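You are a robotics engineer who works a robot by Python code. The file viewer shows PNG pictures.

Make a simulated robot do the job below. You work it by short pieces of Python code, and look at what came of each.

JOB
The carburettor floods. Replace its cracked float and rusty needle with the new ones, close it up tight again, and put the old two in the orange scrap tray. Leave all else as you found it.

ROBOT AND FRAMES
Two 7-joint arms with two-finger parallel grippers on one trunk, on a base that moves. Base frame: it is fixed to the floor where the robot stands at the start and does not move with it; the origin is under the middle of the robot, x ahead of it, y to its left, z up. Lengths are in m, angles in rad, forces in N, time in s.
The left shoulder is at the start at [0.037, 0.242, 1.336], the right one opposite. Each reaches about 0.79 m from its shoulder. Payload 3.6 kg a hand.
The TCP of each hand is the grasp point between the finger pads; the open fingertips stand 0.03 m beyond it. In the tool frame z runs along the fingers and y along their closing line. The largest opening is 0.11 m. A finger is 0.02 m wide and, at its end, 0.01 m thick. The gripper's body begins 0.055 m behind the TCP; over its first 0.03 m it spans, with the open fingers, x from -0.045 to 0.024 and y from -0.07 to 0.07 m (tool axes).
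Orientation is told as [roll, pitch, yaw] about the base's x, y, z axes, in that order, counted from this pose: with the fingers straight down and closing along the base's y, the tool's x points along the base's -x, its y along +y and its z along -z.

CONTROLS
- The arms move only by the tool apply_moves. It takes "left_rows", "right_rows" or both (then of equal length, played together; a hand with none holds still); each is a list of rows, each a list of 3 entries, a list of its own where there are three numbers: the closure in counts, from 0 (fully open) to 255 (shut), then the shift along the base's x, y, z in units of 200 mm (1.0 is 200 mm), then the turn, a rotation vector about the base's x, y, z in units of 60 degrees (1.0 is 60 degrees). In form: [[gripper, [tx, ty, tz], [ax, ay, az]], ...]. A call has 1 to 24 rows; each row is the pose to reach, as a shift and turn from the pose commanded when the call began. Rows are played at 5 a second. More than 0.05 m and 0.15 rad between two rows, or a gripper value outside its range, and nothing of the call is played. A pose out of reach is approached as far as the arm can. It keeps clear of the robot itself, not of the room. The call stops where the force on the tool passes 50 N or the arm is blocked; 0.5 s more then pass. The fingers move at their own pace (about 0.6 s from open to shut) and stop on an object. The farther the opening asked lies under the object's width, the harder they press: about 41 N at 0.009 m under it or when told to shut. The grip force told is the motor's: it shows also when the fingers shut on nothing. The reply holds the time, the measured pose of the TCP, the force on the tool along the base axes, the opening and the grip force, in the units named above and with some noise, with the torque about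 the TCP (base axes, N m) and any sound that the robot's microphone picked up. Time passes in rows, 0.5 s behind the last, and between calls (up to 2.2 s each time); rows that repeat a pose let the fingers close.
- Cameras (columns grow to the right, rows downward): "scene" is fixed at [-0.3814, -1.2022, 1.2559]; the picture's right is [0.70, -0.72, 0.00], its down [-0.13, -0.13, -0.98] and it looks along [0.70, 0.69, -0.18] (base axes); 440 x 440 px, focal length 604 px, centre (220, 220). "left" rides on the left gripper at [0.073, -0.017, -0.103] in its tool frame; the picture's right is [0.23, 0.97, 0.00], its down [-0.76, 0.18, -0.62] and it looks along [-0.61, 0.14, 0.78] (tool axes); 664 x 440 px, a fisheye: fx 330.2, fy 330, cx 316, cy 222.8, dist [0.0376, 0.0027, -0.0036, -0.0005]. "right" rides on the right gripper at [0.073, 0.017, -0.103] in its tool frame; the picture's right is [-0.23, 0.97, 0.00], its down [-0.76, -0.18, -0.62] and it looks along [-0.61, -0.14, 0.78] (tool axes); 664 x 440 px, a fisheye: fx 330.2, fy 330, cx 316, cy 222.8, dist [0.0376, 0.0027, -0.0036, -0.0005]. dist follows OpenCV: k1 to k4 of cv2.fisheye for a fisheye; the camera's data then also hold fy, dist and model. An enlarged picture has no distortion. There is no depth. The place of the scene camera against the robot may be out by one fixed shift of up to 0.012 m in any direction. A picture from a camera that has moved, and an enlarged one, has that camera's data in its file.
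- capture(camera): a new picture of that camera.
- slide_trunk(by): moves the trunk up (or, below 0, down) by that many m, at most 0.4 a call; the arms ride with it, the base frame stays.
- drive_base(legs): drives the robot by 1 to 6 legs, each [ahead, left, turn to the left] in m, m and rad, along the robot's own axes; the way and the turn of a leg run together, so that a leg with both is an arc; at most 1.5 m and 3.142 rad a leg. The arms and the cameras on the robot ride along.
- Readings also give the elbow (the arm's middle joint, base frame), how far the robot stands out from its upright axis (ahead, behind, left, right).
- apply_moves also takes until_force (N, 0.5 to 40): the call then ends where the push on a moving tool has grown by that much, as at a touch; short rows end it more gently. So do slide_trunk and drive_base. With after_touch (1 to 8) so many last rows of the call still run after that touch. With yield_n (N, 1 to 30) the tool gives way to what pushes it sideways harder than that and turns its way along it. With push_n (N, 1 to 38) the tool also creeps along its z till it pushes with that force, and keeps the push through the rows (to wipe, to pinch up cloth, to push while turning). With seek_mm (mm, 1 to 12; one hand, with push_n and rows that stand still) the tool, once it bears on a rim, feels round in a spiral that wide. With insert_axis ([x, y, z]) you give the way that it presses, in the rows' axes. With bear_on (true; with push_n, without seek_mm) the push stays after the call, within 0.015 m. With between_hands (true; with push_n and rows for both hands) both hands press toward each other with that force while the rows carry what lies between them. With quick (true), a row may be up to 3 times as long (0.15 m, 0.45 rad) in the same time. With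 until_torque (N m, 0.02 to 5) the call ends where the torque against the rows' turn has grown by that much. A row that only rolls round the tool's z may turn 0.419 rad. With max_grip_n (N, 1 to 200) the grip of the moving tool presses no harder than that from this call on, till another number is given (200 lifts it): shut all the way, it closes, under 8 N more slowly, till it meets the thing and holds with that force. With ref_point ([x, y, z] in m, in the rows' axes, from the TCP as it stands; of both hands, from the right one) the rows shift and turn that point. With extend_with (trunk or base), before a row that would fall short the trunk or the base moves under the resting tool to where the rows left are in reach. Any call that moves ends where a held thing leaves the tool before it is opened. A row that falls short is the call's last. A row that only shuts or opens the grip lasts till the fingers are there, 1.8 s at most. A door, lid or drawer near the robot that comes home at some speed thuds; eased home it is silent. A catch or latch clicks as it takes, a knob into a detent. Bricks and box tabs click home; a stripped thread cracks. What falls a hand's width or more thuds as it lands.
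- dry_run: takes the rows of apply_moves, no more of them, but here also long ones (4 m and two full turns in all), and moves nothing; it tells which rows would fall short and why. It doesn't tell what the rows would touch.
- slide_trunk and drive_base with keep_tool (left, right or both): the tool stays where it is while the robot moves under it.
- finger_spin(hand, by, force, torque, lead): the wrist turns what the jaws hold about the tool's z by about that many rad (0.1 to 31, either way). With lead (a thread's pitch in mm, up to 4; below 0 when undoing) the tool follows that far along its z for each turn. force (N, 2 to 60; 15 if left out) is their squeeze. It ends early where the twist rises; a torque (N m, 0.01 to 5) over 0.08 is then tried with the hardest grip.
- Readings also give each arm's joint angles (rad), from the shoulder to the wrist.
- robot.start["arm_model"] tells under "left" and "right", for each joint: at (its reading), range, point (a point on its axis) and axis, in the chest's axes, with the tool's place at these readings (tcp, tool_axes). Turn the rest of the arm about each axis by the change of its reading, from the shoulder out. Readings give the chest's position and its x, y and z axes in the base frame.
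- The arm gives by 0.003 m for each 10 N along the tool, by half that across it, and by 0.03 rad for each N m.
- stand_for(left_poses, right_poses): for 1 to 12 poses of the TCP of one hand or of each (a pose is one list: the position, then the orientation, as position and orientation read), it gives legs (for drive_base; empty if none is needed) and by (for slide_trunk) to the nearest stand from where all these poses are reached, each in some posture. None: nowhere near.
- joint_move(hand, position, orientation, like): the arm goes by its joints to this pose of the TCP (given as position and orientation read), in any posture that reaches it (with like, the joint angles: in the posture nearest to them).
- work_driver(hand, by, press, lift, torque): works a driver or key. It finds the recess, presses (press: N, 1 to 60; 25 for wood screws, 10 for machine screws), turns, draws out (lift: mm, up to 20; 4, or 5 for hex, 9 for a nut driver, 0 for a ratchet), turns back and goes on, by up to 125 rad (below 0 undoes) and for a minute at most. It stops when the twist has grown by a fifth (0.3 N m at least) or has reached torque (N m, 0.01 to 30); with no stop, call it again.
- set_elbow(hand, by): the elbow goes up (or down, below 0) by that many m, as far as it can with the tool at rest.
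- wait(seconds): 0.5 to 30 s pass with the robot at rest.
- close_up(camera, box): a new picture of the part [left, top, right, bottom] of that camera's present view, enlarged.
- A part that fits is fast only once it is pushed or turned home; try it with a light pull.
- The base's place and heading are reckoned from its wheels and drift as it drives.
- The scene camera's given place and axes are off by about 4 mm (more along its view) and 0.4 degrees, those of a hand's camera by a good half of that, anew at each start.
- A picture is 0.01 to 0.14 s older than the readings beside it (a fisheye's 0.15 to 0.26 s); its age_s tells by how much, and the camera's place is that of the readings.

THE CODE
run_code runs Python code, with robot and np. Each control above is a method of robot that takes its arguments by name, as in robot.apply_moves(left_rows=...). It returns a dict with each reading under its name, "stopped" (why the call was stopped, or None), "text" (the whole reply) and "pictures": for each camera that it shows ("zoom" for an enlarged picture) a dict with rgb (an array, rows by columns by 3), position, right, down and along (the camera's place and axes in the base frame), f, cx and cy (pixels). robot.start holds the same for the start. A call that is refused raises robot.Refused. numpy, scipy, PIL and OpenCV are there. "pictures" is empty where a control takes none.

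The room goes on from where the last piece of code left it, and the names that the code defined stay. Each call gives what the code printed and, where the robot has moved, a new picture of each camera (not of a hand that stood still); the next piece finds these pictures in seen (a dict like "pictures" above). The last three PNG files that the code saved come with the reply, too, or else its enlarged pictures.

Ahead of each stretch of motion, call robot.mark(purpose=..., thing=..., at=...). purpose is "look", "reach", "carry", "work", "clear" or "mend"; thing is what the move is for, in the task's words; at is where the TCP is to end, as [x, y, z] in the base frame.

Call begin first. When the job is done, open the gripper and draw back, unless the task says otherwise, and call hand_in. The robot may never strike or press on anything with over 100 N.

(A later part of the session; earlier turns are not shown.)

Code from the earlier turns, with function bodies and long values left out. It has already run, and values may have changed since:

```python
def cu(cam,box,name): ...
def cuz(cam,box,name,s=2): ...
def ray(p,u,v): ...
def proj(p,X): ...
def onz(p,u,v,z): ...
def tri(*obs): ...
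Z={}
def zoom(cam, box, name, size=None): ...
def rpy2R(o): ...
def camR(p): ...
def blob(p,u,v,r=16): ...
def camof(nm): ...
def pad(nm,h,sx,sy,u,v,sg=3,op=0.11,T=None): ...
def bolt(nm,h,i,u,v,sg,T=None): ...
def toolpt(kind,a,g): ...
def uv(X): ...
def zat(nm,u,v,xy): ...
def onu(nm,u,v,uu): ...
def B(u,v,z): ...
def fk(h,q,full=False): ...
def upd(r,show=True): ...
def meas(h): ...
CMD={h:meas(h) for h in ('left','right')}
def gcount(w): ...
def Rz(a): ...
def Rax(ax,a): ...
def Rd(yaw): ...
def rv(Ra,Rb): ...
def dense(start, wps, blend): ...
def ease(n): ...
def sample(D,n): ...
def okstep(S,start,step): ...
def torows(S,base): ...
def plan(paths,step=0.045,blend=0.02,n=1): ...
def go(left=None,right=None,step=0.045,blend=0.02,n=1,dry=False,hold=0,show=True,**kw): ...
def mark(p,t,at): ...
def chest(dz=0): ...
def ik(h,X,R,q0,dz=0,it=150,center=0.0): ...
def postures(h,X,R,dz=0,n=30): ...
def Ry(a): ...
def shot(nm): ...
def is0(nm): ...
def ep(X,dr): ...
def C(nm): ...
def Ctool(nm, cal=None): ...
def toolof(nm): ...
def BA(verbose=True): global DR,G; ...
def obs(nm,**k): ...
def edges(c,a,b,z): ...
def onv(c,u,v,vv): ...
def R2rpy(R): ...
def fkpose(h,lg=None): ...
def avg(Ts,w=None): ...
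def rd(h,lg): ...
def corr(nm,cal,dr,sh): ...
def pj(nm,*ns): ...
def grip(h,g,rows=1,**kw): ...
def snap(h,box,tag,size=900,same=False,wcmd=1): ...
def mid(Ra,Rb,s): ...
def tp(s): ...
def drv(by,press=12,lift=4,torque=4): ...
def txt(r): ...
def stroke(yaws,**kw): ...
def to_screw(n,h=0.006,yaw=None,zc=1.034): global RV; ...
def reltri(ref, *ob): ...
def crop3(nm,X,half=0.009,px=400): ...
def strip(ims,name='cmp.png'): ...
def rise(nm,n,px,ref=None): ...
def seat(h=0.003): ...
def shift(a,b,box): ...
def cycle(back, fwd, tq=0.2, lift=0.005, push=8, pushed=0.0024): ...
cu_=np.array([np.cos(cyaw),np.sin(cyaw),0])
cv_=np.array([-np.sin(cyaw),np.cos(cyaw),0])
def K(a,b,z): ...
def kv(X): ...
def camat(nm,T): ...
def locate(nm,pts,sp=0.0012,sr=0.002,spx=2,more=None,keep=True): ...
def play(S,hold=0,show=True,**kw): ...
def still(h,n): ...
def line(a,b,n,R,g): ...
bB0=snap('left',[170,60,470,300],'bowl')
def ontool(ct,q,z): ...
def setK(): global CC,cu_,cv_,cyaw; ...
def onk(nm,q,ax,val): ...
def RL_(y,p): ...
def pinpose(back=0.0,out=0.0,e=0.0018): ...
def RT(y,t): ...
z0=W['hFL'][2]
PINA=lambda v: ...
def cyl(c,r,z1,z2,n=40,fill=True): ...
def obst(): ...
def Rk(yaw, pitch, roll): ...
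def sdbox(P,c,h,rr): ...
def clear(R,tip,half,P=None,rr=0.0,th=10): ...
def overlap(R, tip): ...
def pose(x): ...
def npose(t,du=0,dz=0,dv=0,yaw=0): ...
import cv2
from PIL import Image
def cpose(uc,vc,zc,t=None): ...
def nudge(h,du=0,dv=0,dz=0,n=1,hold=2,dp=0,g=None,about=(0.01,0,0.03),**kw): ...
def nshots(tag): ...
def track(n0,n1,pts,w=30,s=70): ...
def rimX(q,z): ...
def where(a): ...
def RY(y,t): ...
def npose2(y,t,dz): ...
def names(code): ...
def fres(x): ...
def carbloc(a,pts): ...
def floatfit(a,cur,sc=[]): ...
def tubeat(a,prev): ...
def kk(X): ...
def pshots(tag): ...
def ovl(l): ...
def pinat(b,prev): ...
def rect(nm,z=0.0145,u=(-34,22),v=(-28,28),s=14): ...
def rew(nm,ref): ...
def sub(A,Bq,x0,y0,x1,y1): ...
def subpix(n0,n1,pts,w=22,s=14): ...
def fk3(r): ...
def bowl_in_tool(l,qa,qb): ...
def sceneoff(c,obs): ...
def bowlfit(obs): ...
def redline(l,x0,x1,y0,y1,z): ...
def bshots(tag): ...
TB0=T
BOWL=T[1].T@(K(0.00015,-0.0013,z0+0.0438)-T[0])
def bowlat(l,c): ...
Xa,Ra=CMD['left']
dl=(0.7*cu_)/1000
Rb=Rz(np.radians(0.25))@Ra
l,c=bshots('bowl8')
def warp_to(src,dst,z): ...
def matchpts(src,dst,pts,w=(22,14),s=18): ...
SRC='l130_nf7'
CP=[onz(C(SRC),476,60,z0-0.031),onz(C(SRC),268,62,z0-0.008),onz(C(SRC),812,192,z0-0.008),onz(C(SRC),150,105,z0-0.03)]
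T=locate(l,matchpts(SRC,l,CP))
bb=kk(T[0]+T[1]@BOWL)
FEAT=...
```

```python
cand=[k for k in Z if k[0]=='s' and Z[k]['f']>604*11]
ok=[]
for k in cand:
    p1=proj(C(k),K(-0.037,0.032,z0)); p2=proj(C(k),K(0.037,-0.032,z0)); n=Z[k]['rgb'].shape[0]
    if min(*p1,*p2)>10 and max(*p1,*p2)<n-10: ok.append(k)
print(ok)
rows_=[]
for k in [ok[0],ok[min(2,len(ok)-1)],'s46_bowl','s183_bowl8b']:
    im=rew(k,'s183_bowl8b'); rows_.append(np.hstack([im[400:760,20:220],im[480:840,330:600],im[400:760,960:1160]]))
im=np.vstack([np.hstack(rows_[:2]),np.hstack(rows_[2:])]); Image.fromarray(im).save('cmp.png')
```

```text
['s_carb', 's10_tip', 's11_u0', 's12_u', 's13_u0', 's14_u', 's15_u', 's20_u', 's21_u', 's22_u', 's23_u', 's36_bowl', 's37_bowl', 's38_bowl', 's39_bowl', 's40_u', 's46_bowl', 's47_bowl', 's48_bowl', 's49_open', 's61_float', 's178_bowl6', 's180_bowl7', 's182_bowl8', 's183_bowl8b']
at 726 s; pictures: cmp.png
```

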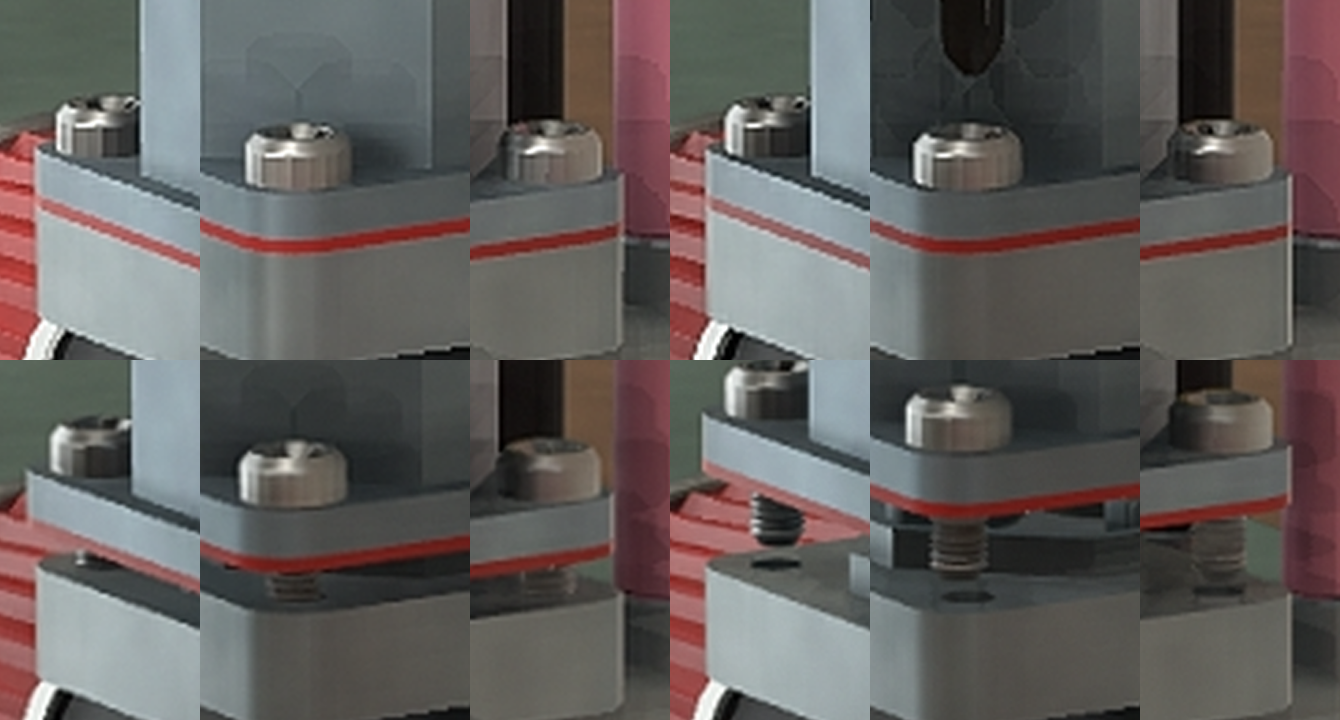

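```python
import linecache
keys=[k for k in linecache.cache if k.startswith('code')]
keys=sorted(keys,key=lambda k:int(k[4:]) if k[4:].isdigit() else -1)
print(keys[-8:])
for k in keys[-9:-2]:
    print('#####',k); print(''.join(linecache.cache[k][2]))
l,c=bshots('pre')
s2=snap('scene',[185,228,239,250],'pre2',1200)
```

```text
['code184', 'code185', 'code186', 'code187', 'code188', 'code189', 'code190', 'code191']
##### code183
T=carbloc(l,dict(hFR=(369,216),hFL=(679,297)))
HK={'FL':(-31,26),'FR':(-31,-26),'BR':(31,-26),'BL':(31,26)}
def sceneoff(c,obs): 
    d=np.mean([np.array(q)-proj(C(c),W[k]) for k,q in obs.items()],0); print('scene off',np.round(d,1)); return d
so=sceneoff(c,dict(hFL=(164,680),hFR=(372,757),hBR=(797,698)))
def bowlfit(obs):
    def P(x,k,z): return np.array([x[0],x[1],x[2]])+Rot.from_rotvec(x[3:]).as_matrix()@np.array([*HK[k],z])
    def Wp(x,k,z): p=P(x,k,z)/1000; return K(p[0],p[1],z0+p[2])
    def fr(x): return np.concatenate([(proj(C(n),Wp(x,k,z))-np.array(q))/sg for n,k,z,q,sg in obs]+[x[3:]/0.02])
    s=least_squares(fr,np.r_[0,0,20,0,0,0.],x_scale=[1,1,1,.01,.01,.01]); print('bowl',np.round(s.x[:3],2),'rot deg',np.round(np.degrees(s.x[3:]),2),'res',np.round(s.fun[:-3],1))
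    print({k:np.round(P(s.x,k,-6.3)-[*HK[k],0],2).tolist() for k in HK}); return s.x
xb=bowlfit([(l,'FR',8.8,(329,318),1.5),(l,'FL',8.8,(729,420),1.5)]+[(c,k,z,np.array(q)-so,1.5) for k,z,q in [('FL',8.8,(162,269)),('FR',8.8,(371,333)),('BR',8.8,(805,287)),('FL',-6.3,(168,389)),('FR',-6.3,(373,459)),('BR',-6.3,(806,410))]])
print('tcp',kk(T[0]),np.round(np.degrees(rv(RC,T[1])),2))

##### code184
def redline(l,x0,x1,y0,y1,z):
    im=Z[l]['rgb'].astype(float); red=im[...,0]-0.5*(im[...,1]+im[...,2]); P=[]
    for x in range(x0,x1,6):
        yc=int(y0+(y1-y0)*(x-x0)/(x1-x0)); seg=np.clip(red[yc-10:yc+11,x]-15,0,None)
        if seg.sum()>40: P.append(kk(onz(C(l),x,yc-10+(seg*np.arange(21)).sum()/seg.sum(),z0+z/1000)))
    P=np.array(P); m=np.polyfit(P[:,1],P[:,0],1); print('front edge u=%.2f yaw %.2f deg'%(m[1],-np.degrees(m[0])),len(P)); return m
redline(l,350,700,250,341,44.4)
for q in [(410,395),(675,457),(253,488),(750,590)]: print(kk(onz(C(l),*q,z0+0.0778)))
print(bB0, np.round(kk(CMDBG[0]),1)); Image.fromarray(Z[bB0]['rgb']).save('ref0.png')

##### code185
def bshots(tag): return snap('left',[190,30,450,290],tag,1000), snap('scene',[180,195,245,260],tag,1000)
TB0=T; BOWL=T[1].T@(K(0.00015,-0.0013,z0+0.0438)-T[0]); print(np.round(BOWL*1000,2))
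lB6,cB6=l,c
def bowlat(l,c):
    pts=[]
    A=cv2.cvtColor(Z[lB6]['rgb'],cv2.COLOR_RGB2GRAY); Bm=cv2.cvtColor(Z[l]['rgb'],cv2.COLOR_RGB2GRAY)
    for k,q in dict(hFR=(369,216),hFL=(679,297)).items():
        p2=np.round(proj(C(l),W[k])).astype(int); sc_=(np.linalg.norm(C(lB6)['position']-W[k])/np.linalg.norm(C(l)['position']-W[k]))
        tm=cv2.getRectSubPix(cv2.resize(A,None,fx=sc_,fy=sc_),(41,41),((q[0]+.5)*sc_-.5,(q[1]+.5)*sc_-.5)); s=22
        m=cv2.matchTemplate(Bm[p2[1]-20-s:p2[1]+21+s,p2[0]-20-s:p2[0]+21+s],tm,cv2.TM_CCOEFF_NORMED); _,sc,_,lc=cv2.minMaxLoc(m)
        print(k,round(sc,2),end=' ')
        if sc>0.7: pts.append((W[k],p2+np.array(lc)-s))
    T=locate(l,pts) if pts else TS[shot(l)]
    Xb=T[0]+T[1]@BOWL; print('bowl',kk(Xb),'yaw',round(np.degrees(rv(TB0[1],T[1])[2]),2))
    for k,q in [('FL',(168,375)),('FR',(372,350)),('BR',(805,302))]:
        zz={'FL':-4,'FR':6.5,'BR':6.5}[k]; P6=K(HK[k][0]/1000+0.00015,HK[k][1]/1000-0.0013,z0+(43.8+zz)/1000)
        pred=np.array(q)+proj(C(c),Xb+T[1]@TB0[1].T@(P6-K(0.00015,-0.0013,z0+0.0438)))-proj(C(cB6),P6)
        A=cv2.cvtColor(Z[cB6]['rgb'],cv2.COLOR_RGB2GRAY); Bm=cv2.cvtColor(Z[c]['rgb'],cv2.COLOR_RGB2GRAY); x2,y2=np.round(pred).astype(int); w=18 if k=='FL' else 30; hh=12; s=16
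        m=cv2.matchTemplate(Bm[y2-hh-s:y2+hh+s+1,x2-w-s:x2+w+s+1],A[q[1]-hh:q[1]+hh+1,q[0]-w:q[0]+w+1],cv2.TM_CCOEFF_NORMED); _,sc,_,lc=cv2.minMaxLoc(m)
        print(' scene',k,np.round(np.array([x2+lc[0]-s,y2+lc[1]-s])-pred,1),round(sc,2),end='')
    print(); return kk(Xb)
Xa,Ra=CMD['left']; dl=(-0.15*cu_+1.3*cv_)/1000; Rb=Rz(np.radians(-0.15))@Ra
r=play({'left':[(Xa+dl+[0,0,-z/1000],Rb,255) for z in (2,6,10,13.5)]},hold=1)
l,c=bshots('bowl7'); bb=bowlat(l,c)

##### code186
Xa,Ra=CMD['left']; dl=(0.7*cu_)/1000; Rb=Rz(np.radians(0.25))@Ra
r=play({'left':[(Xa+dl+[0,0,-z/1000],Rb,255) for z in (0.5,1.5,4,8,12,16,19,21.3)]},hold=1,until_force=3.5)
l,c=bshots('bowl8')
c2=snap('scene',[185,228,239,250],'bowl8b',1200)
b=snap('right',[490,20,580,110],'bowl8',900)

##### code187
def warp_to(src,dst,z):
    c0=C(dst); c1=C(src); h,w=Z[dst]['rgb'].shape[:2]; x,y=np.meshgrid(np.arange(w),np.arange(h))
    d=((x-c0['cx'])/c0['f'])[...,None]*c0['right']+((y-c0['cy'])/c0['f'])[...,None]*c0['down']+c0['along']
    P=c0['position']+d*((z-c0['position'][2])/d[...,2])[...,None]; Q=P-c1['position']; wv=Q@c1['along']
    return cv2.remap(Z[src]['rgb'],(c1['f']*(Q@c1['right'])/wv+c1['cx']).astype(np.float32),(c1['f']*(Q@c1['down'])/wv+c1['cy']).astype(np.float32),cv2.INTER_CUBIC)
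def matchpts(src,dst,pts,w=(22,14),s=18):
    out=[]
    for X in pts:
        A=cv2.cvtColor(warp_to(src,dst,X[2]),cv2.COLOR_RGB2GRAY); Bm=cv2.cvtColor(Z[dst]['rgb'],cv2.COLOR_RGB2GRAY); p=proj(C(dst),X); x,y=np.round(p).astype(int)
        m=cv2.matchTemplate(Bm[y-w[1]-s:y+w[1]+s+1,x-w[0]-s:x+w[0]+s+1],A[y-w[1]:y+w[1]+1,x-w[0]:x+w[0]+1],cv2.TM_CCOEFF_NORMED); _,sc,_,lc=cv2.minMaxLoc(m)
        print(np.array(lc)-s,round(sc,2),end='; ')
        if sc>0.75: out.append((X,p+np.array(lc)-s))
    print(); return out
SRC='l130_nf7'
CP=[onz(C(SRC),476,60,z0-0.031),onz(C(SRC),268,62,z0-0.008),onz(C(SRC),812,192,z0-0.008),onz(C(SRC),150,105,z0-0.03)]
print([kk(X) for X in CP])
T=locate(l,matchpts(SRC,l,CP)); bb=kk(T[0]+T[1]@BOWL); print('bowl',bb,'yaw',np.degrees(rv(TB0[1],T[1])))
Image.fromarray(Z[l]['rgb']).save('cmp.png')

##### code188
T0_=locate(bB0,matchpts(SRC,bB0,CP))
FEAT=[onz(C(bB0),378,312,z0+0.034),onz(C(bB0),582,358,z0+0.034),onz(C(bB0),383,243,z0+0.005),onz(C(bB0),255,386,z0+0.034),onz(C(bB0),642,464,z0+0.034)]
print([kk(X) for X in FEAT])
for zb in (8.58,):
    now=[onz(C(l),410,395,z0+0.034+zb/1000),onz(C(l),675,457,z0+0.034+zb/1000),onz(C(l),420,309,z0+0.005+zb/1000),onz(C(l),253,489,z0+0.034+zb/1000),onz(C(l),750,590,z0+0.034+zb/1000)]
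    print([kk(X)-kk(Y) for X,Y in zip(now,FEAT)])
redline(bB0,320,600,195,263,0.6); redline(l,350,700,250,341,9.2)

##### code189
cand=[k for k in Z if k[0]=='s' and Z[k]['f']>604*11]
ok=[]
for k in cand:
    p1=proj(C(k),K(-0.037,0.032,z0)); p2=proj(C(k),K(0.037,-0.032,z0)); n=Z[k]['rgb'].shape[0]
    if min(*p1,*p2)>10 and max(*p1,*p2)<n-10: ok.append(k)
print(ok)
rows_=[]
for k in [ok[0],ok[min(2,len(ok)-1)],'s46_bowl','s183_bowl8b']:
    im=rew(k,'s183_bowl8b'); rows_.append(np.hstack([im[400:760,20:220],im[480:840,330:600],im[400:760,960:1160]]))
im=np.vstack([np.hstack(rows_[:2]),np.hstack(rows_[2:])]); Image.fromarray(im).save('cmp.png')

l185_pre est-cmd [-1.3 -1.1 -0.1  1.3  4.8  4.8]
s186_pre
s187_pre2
at 726 s; pictures: l185_pre.png, s186_pre.png, s187_pre2.png
```

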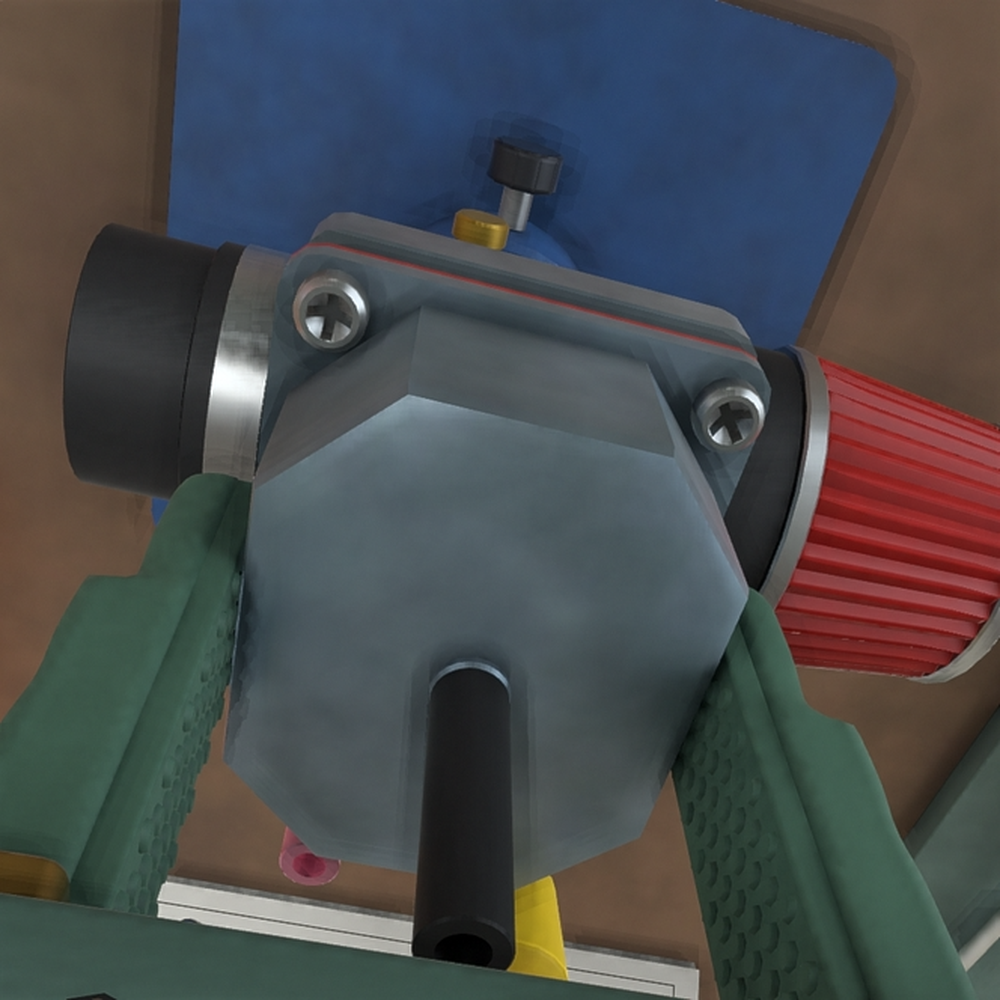

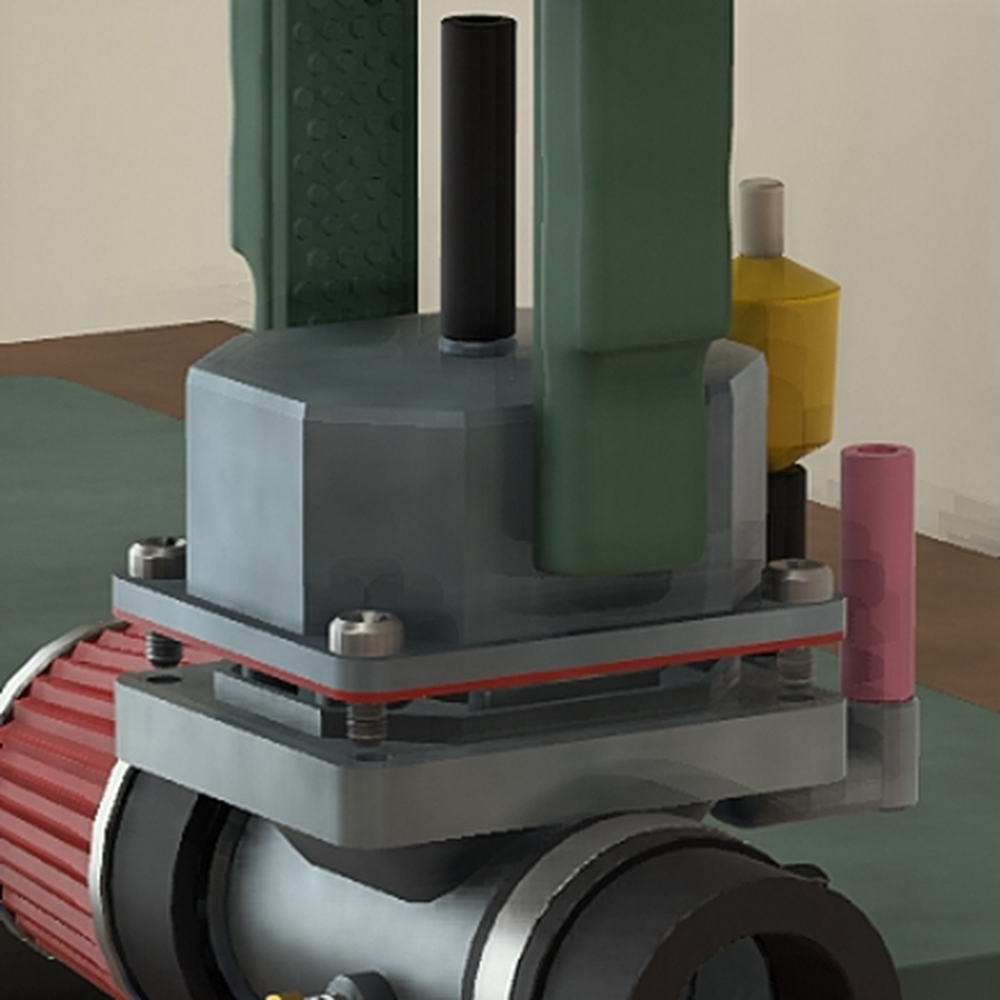

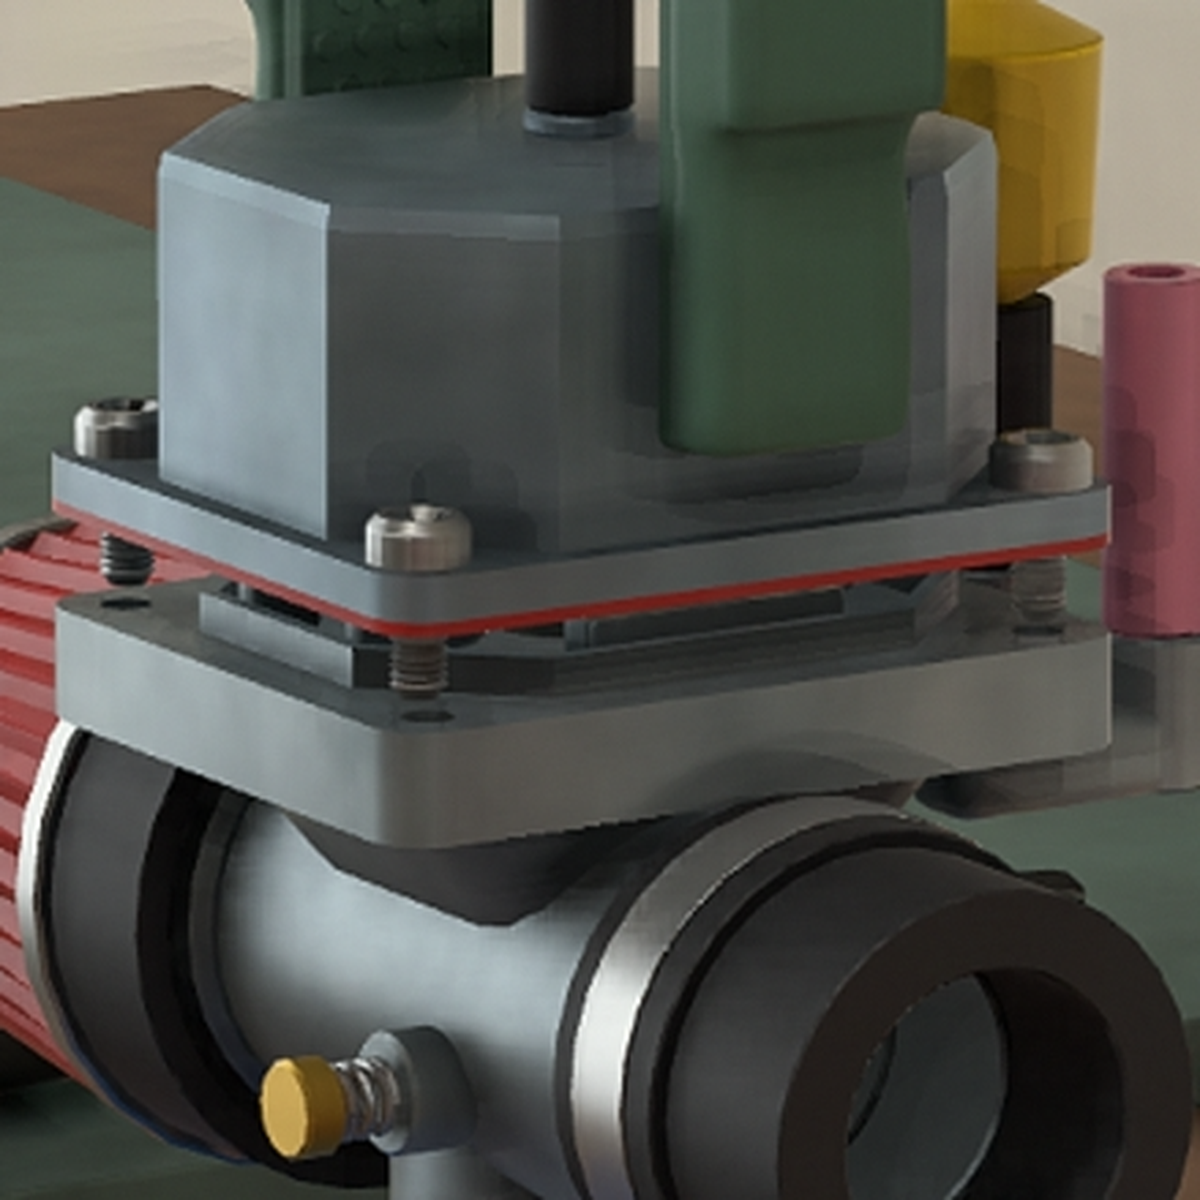

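```python
mark('carry','float bowl',CMD['left'][0]+[0,0,-0.009])
r=nudge('left',du=0.55,dv=1.0,dz=-1.3,n=2,hold=1)
l,c=bshots('bowl9')
T=locate(l,matchpts(SRC,l,CP)); print('bowl',kk(T[0]+T[1]@BOWL),'rot',np.degrees(rv(TB0[1],T[1])))
s2=snap('scene',[185,228,239,250],'bowl9b',1200)
```

```text
rows 3 t 726.8 stopped None []
  left [0.4227, -0.3919, 1.0373] [0.0, 0.004, -0.23] F [-0.4, 0.6, -1.9] T [0.01, 0.0, -0.01] op 0.0574 g 32.6 err mm [-0.9 -1.2 -1.6]
  mean None
l188_bowl9 est-cmd [-0.9 -0.9 -0.2  1.2  5.3  4.5]
s189_bowl9
[11  2] 0.95; [14  2] 0.9; [11  1] 0.97; [13  2] 0.99; 
locate d [-0.4 -1.7  0.6 -0.3  0.2 -0.1] res [ 0.3 -0.2 -0.4  0.   0.2  0.5 -0.8 -0.4]
bowl [ 0.27 -0.28  7.99] rot [ 0.0213  0.0692 -0.0375]
s190_bowl9b
at 727 s; pictures: scene, l188_bowl9.png, s189_bowl9.png, s190_bowl9b.png
```

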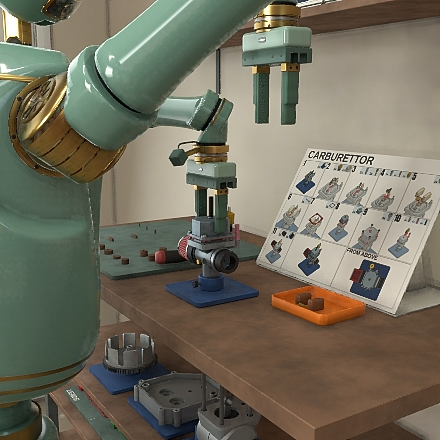

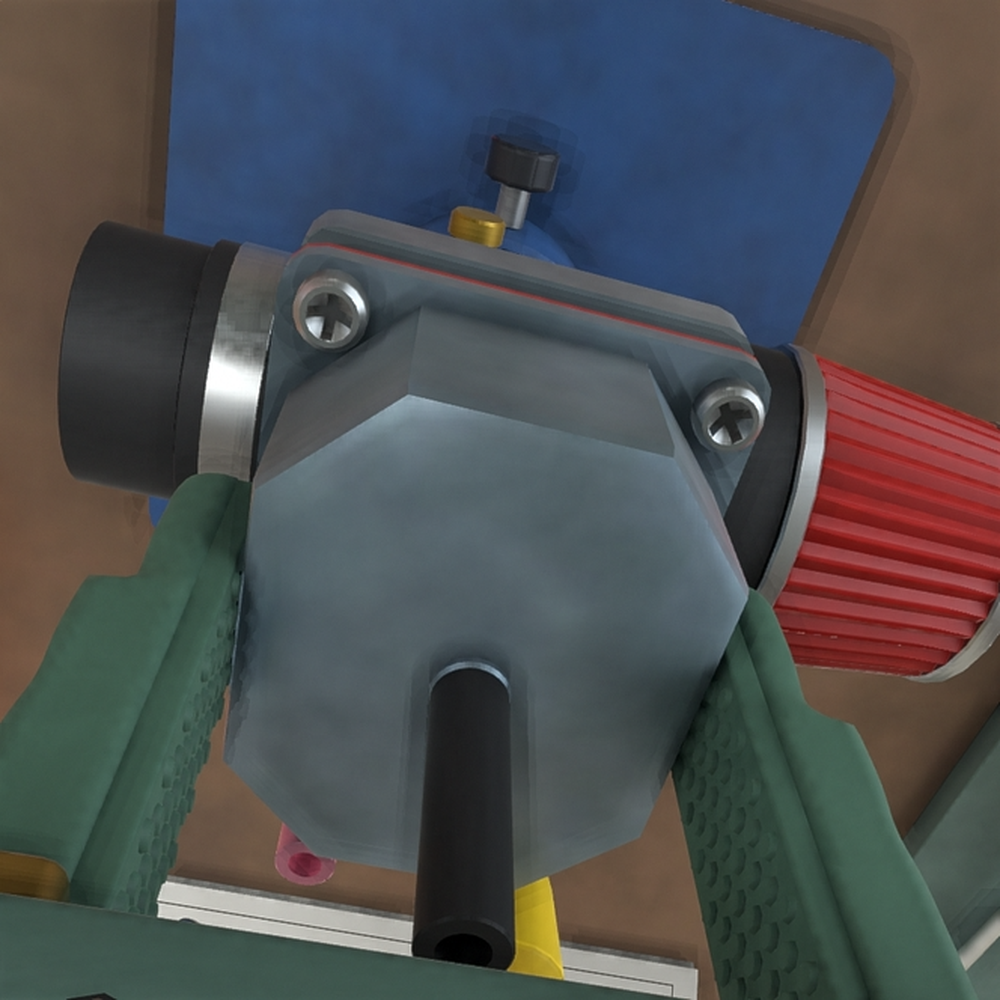

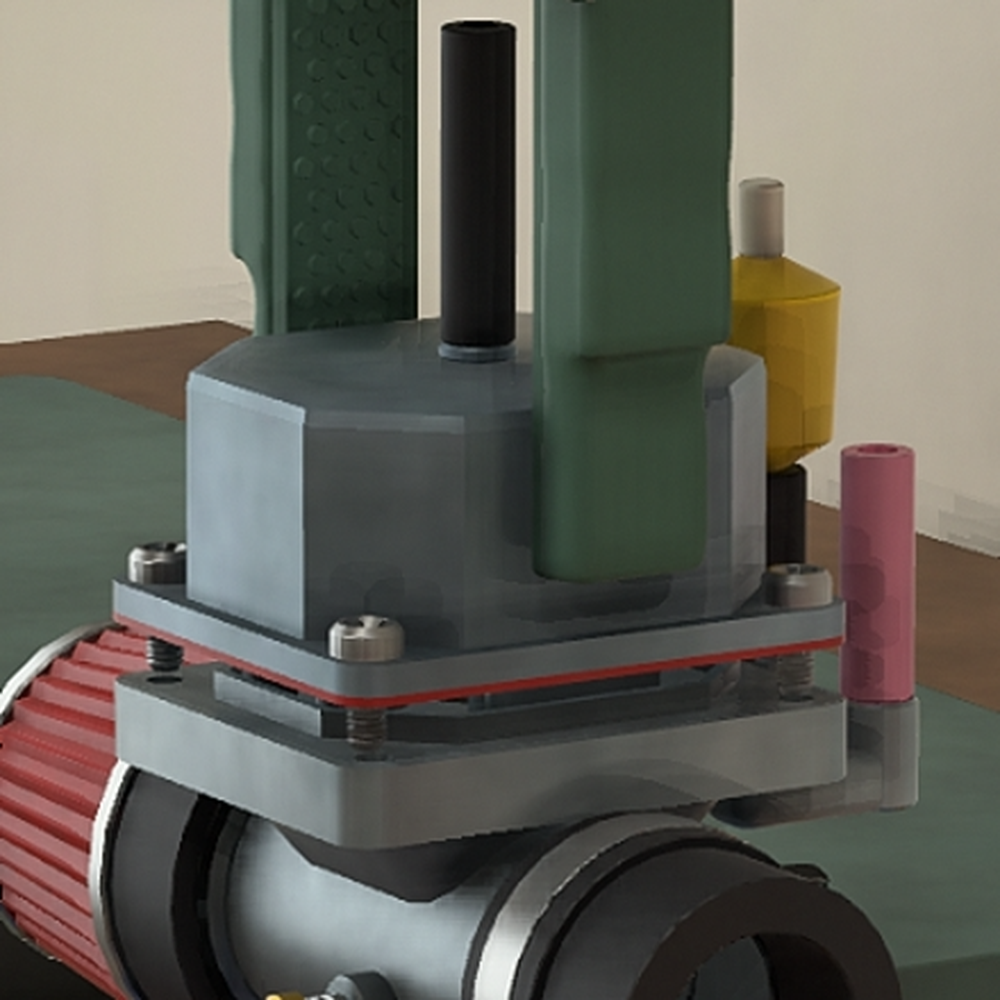

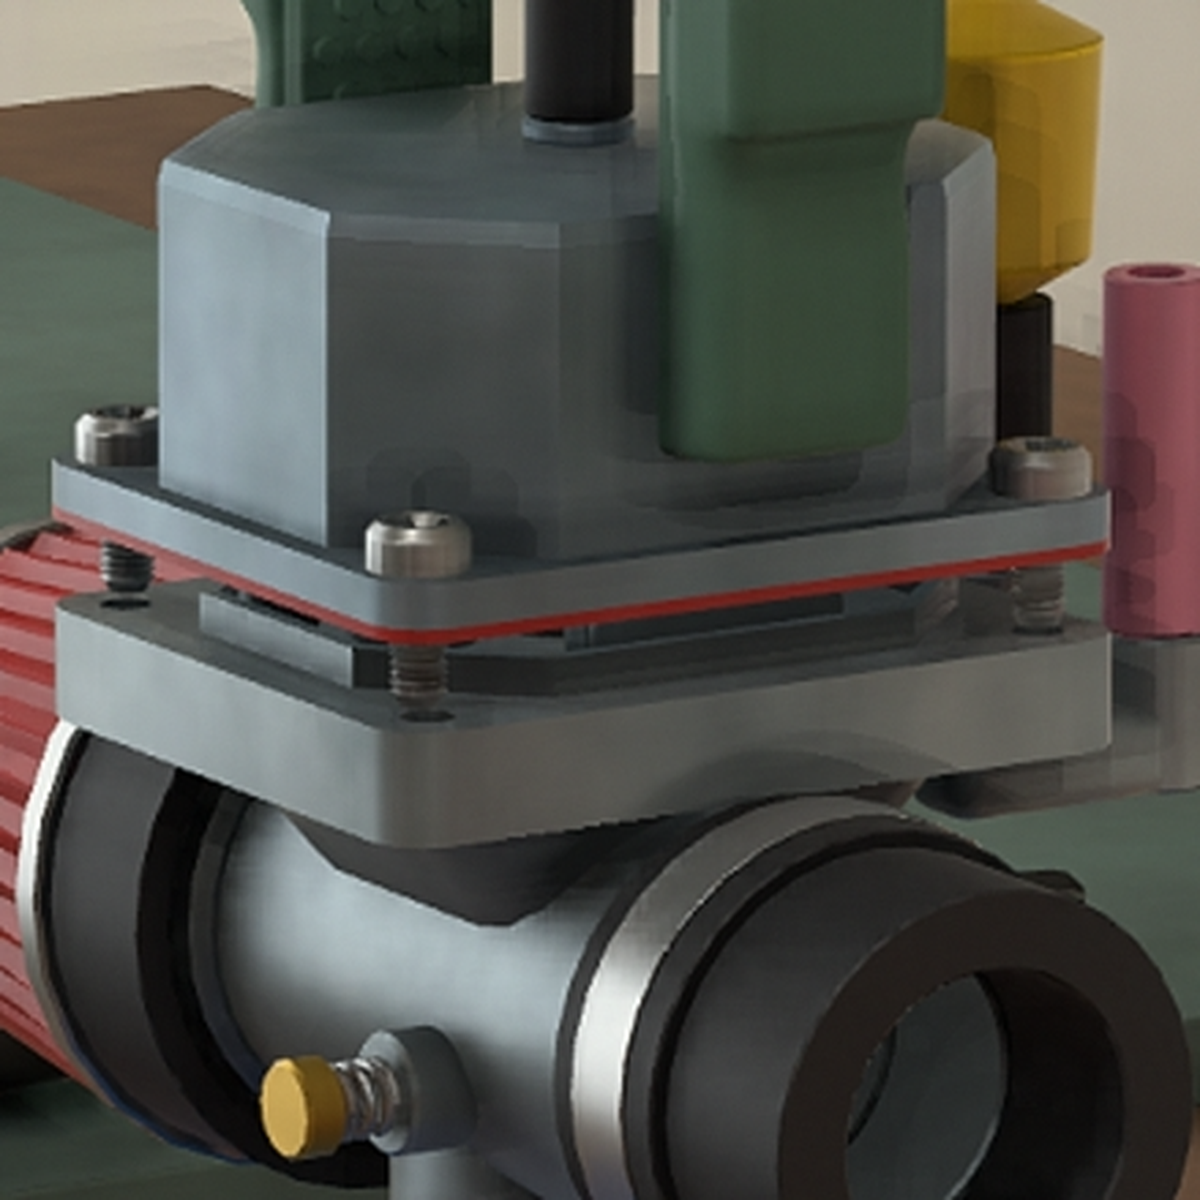

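```python
Xa,Ra=CMD['left']; dl=(0.1*cu_+0.15*cv_)/1000
r=play({'left':[(Xa+dl+[0,0,-z/1000],Ra,255) for z in (1,2.2,3.4,4.6,5.8,7,8,9,9.8)]},hold=1,until_force=5)
l,c=bshots('bowl10')
T=locate(l,matchpts(SRC,l,CP)); print('bowl',kk(T[0]+T[1]@BOWL),'rot',np.degrees(rv(TB0[1],T[1])))
s2=snap('scene',[185,228,239,250],'bowl10b',1200)
```

```text
rows 10 t 729.5 stopped stopped in row 10 (left hand): the force on the tool changed by as much as was asked; the commanded pose now lies on the row's line, as far along as the tool got ["stopped in row 10 (left hand): the force on the tool changed by as much as was asked; the commanded pose now lies on the row's line, as far along as the tool got"]
  left [0.4229, -0.3909, 1.0318] [-0.002, 0.004, -0.231] F [-1.3, 0.5, -0.7] T [0.04, 0.04, -0.03] op 0.0574 g 32.4 err mm [0. 0. 0.]
l191_bowl10 est-cmd [-0.1 -1.  -0.3 -0.7  0.5  1.4]
s192_bowl10
[5 0] 0.94; [ 8 -4] 0.78; [ 5 -1] 0.92; [4 0] 0.99; 
locate d [ 0.1 -0.8  0.2  0.1  0.4  0.4] res [ 0.2 -1.2 -1.9  2.5  0.4 -0.3  1.2 -1.3]
bowl [0.61 0.27 0.34] rot [-0.1195  0.0586  0.0269]
s193_bowl10b
at 731 s; pictures: scene, left, l191_bowl10.png, s192_bowl10.png, s193_bowl10b.png
```

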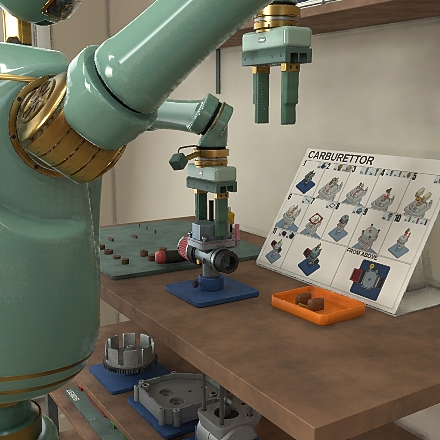

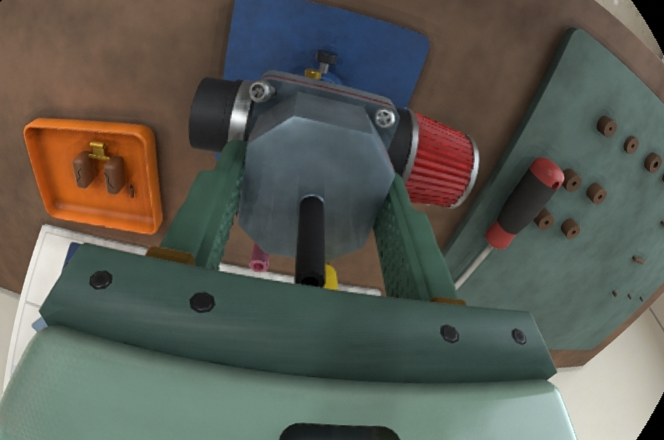

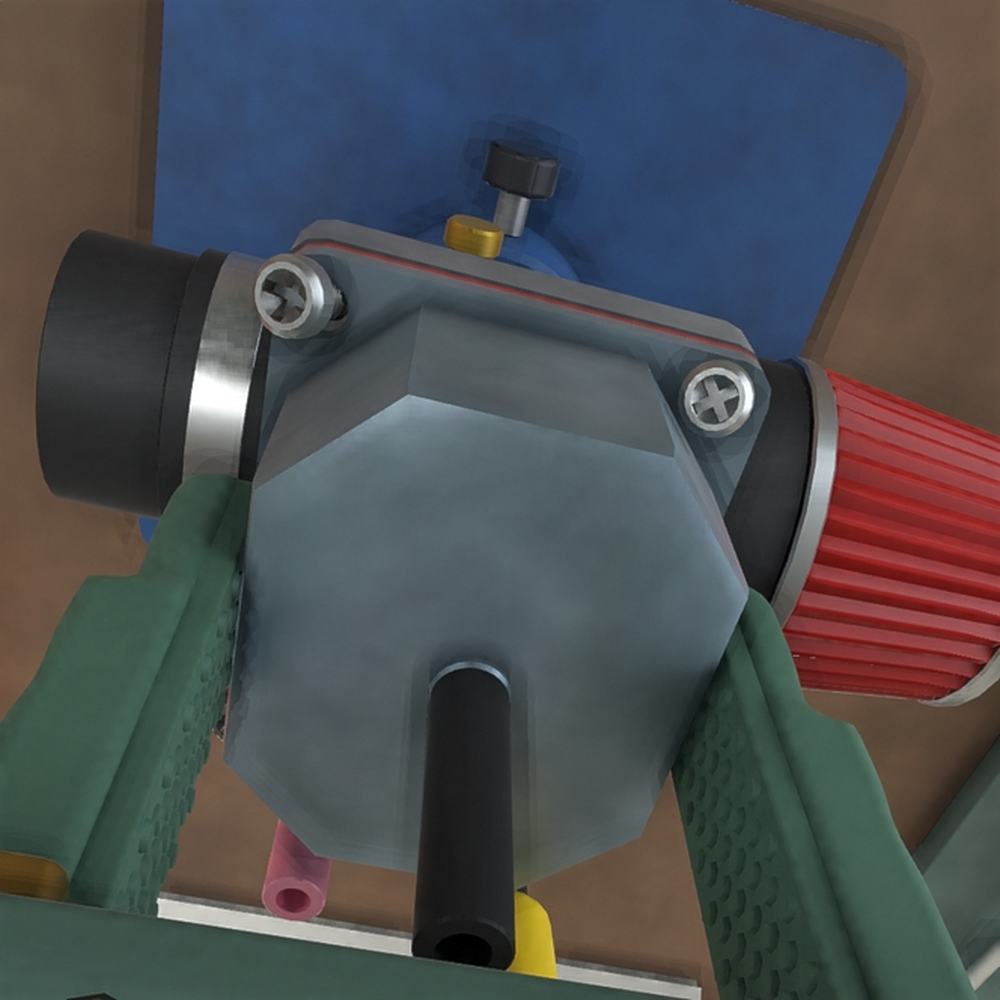

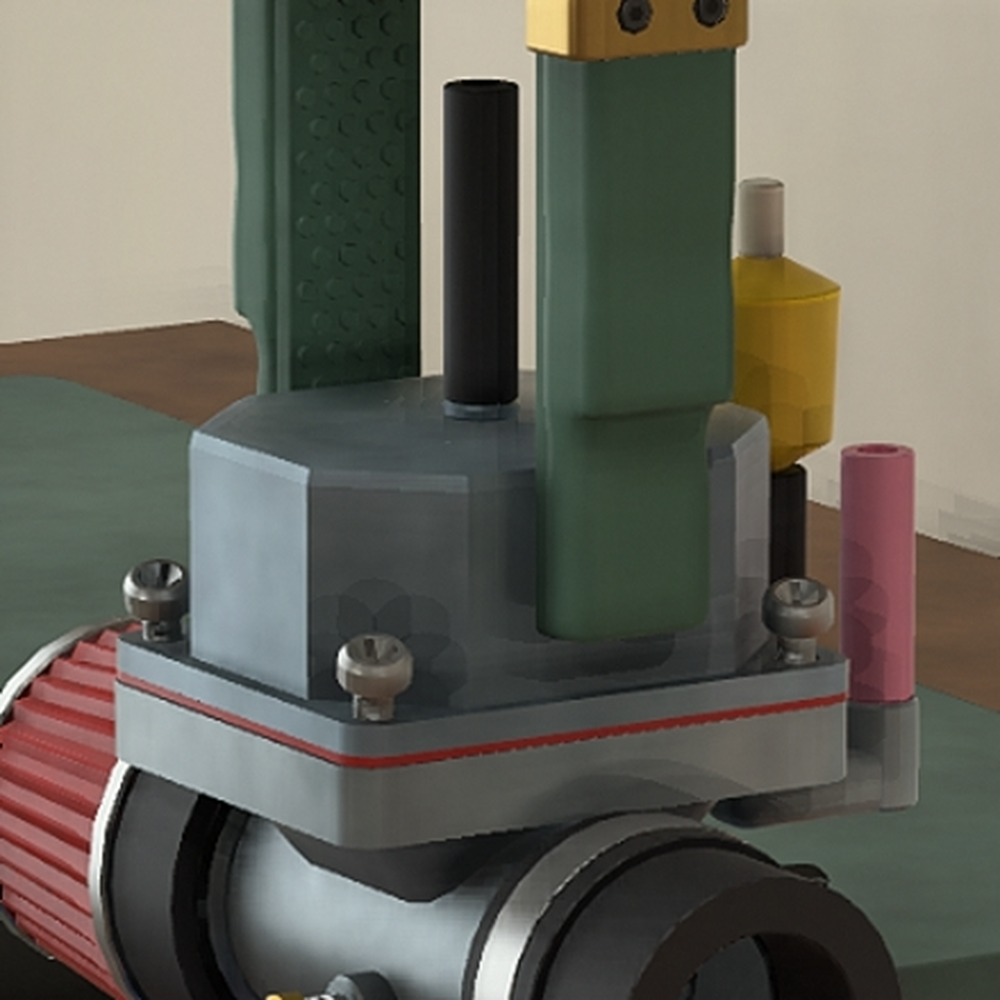

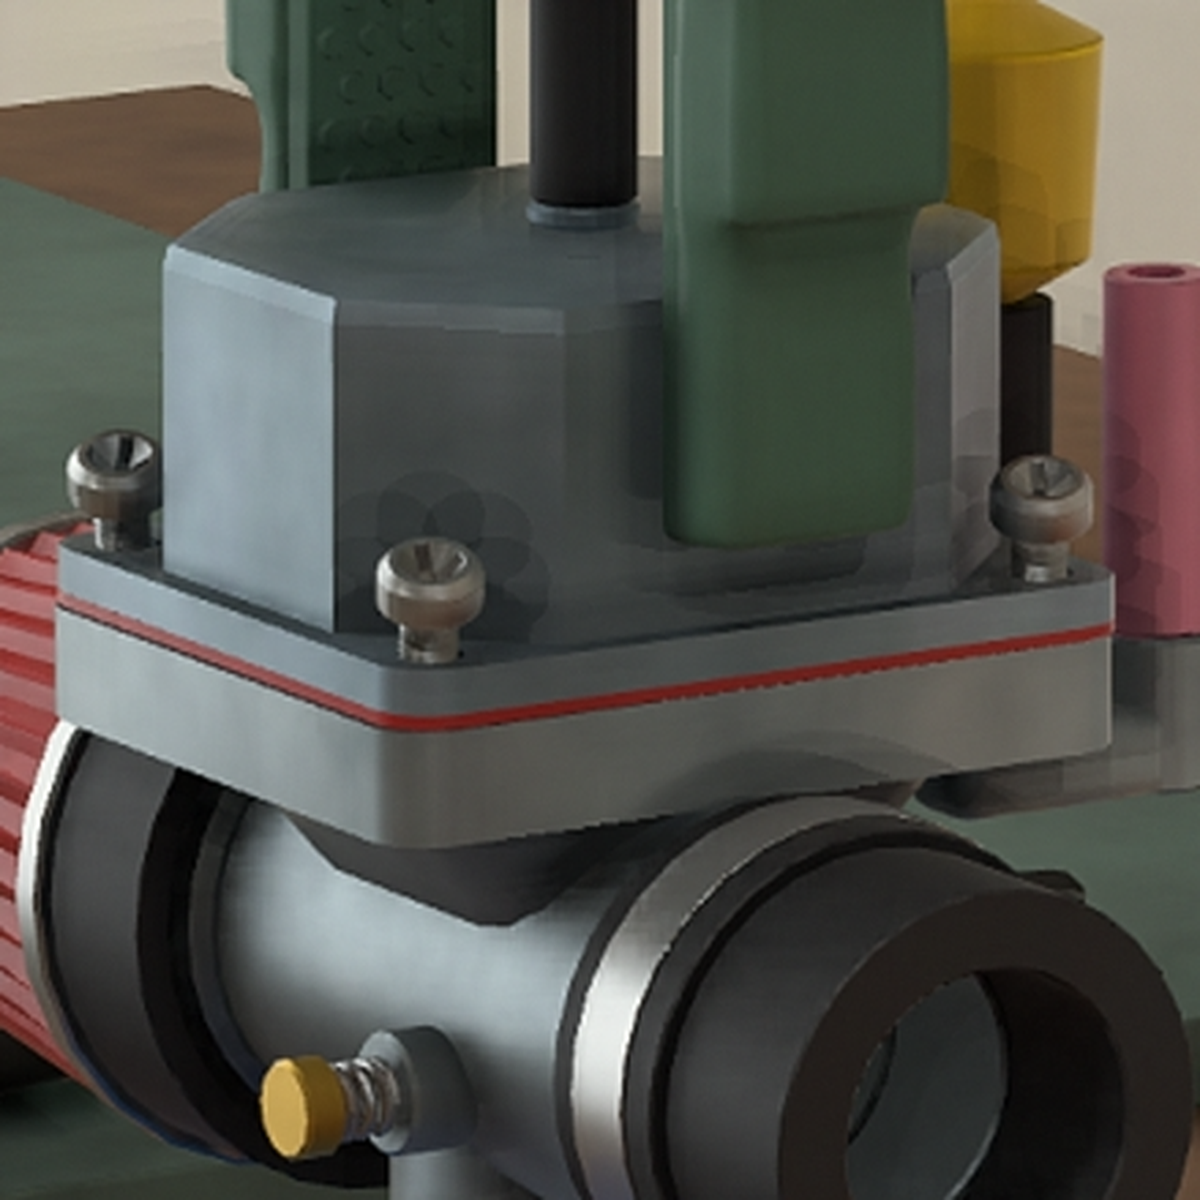

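```python
a=snap('left',[235,65,295,125],'scFR',700)
b=snap('left',[355,85,415,145],'scFL',700,same=True)
rr=snap('right',[490,20,580,110],'bowl10',1000)
im=np.hstack([Z[a]['rgb'],Z[b]['rgb']]); Image.fromarray(im).save('cmp.png')
ref=rew('s_carb','s193_bowl10b'); Image.fromarray(np.vstack([ref[400:900],Z['s193_bowl10b']['rgb'][400:900]])).save('cmp2.png')
```

```text
l194_scFR est-cmd [-0.1 -1.  -0.3 -0.6  0.5  1.4]
l194_scFL
r195_bowl10 est-cmd [-0.   0.   0.6  0.  -0.5 -3. ]
at 731 s; pictures: r195_bowl10.png, cmp.png, cmp2.png
```

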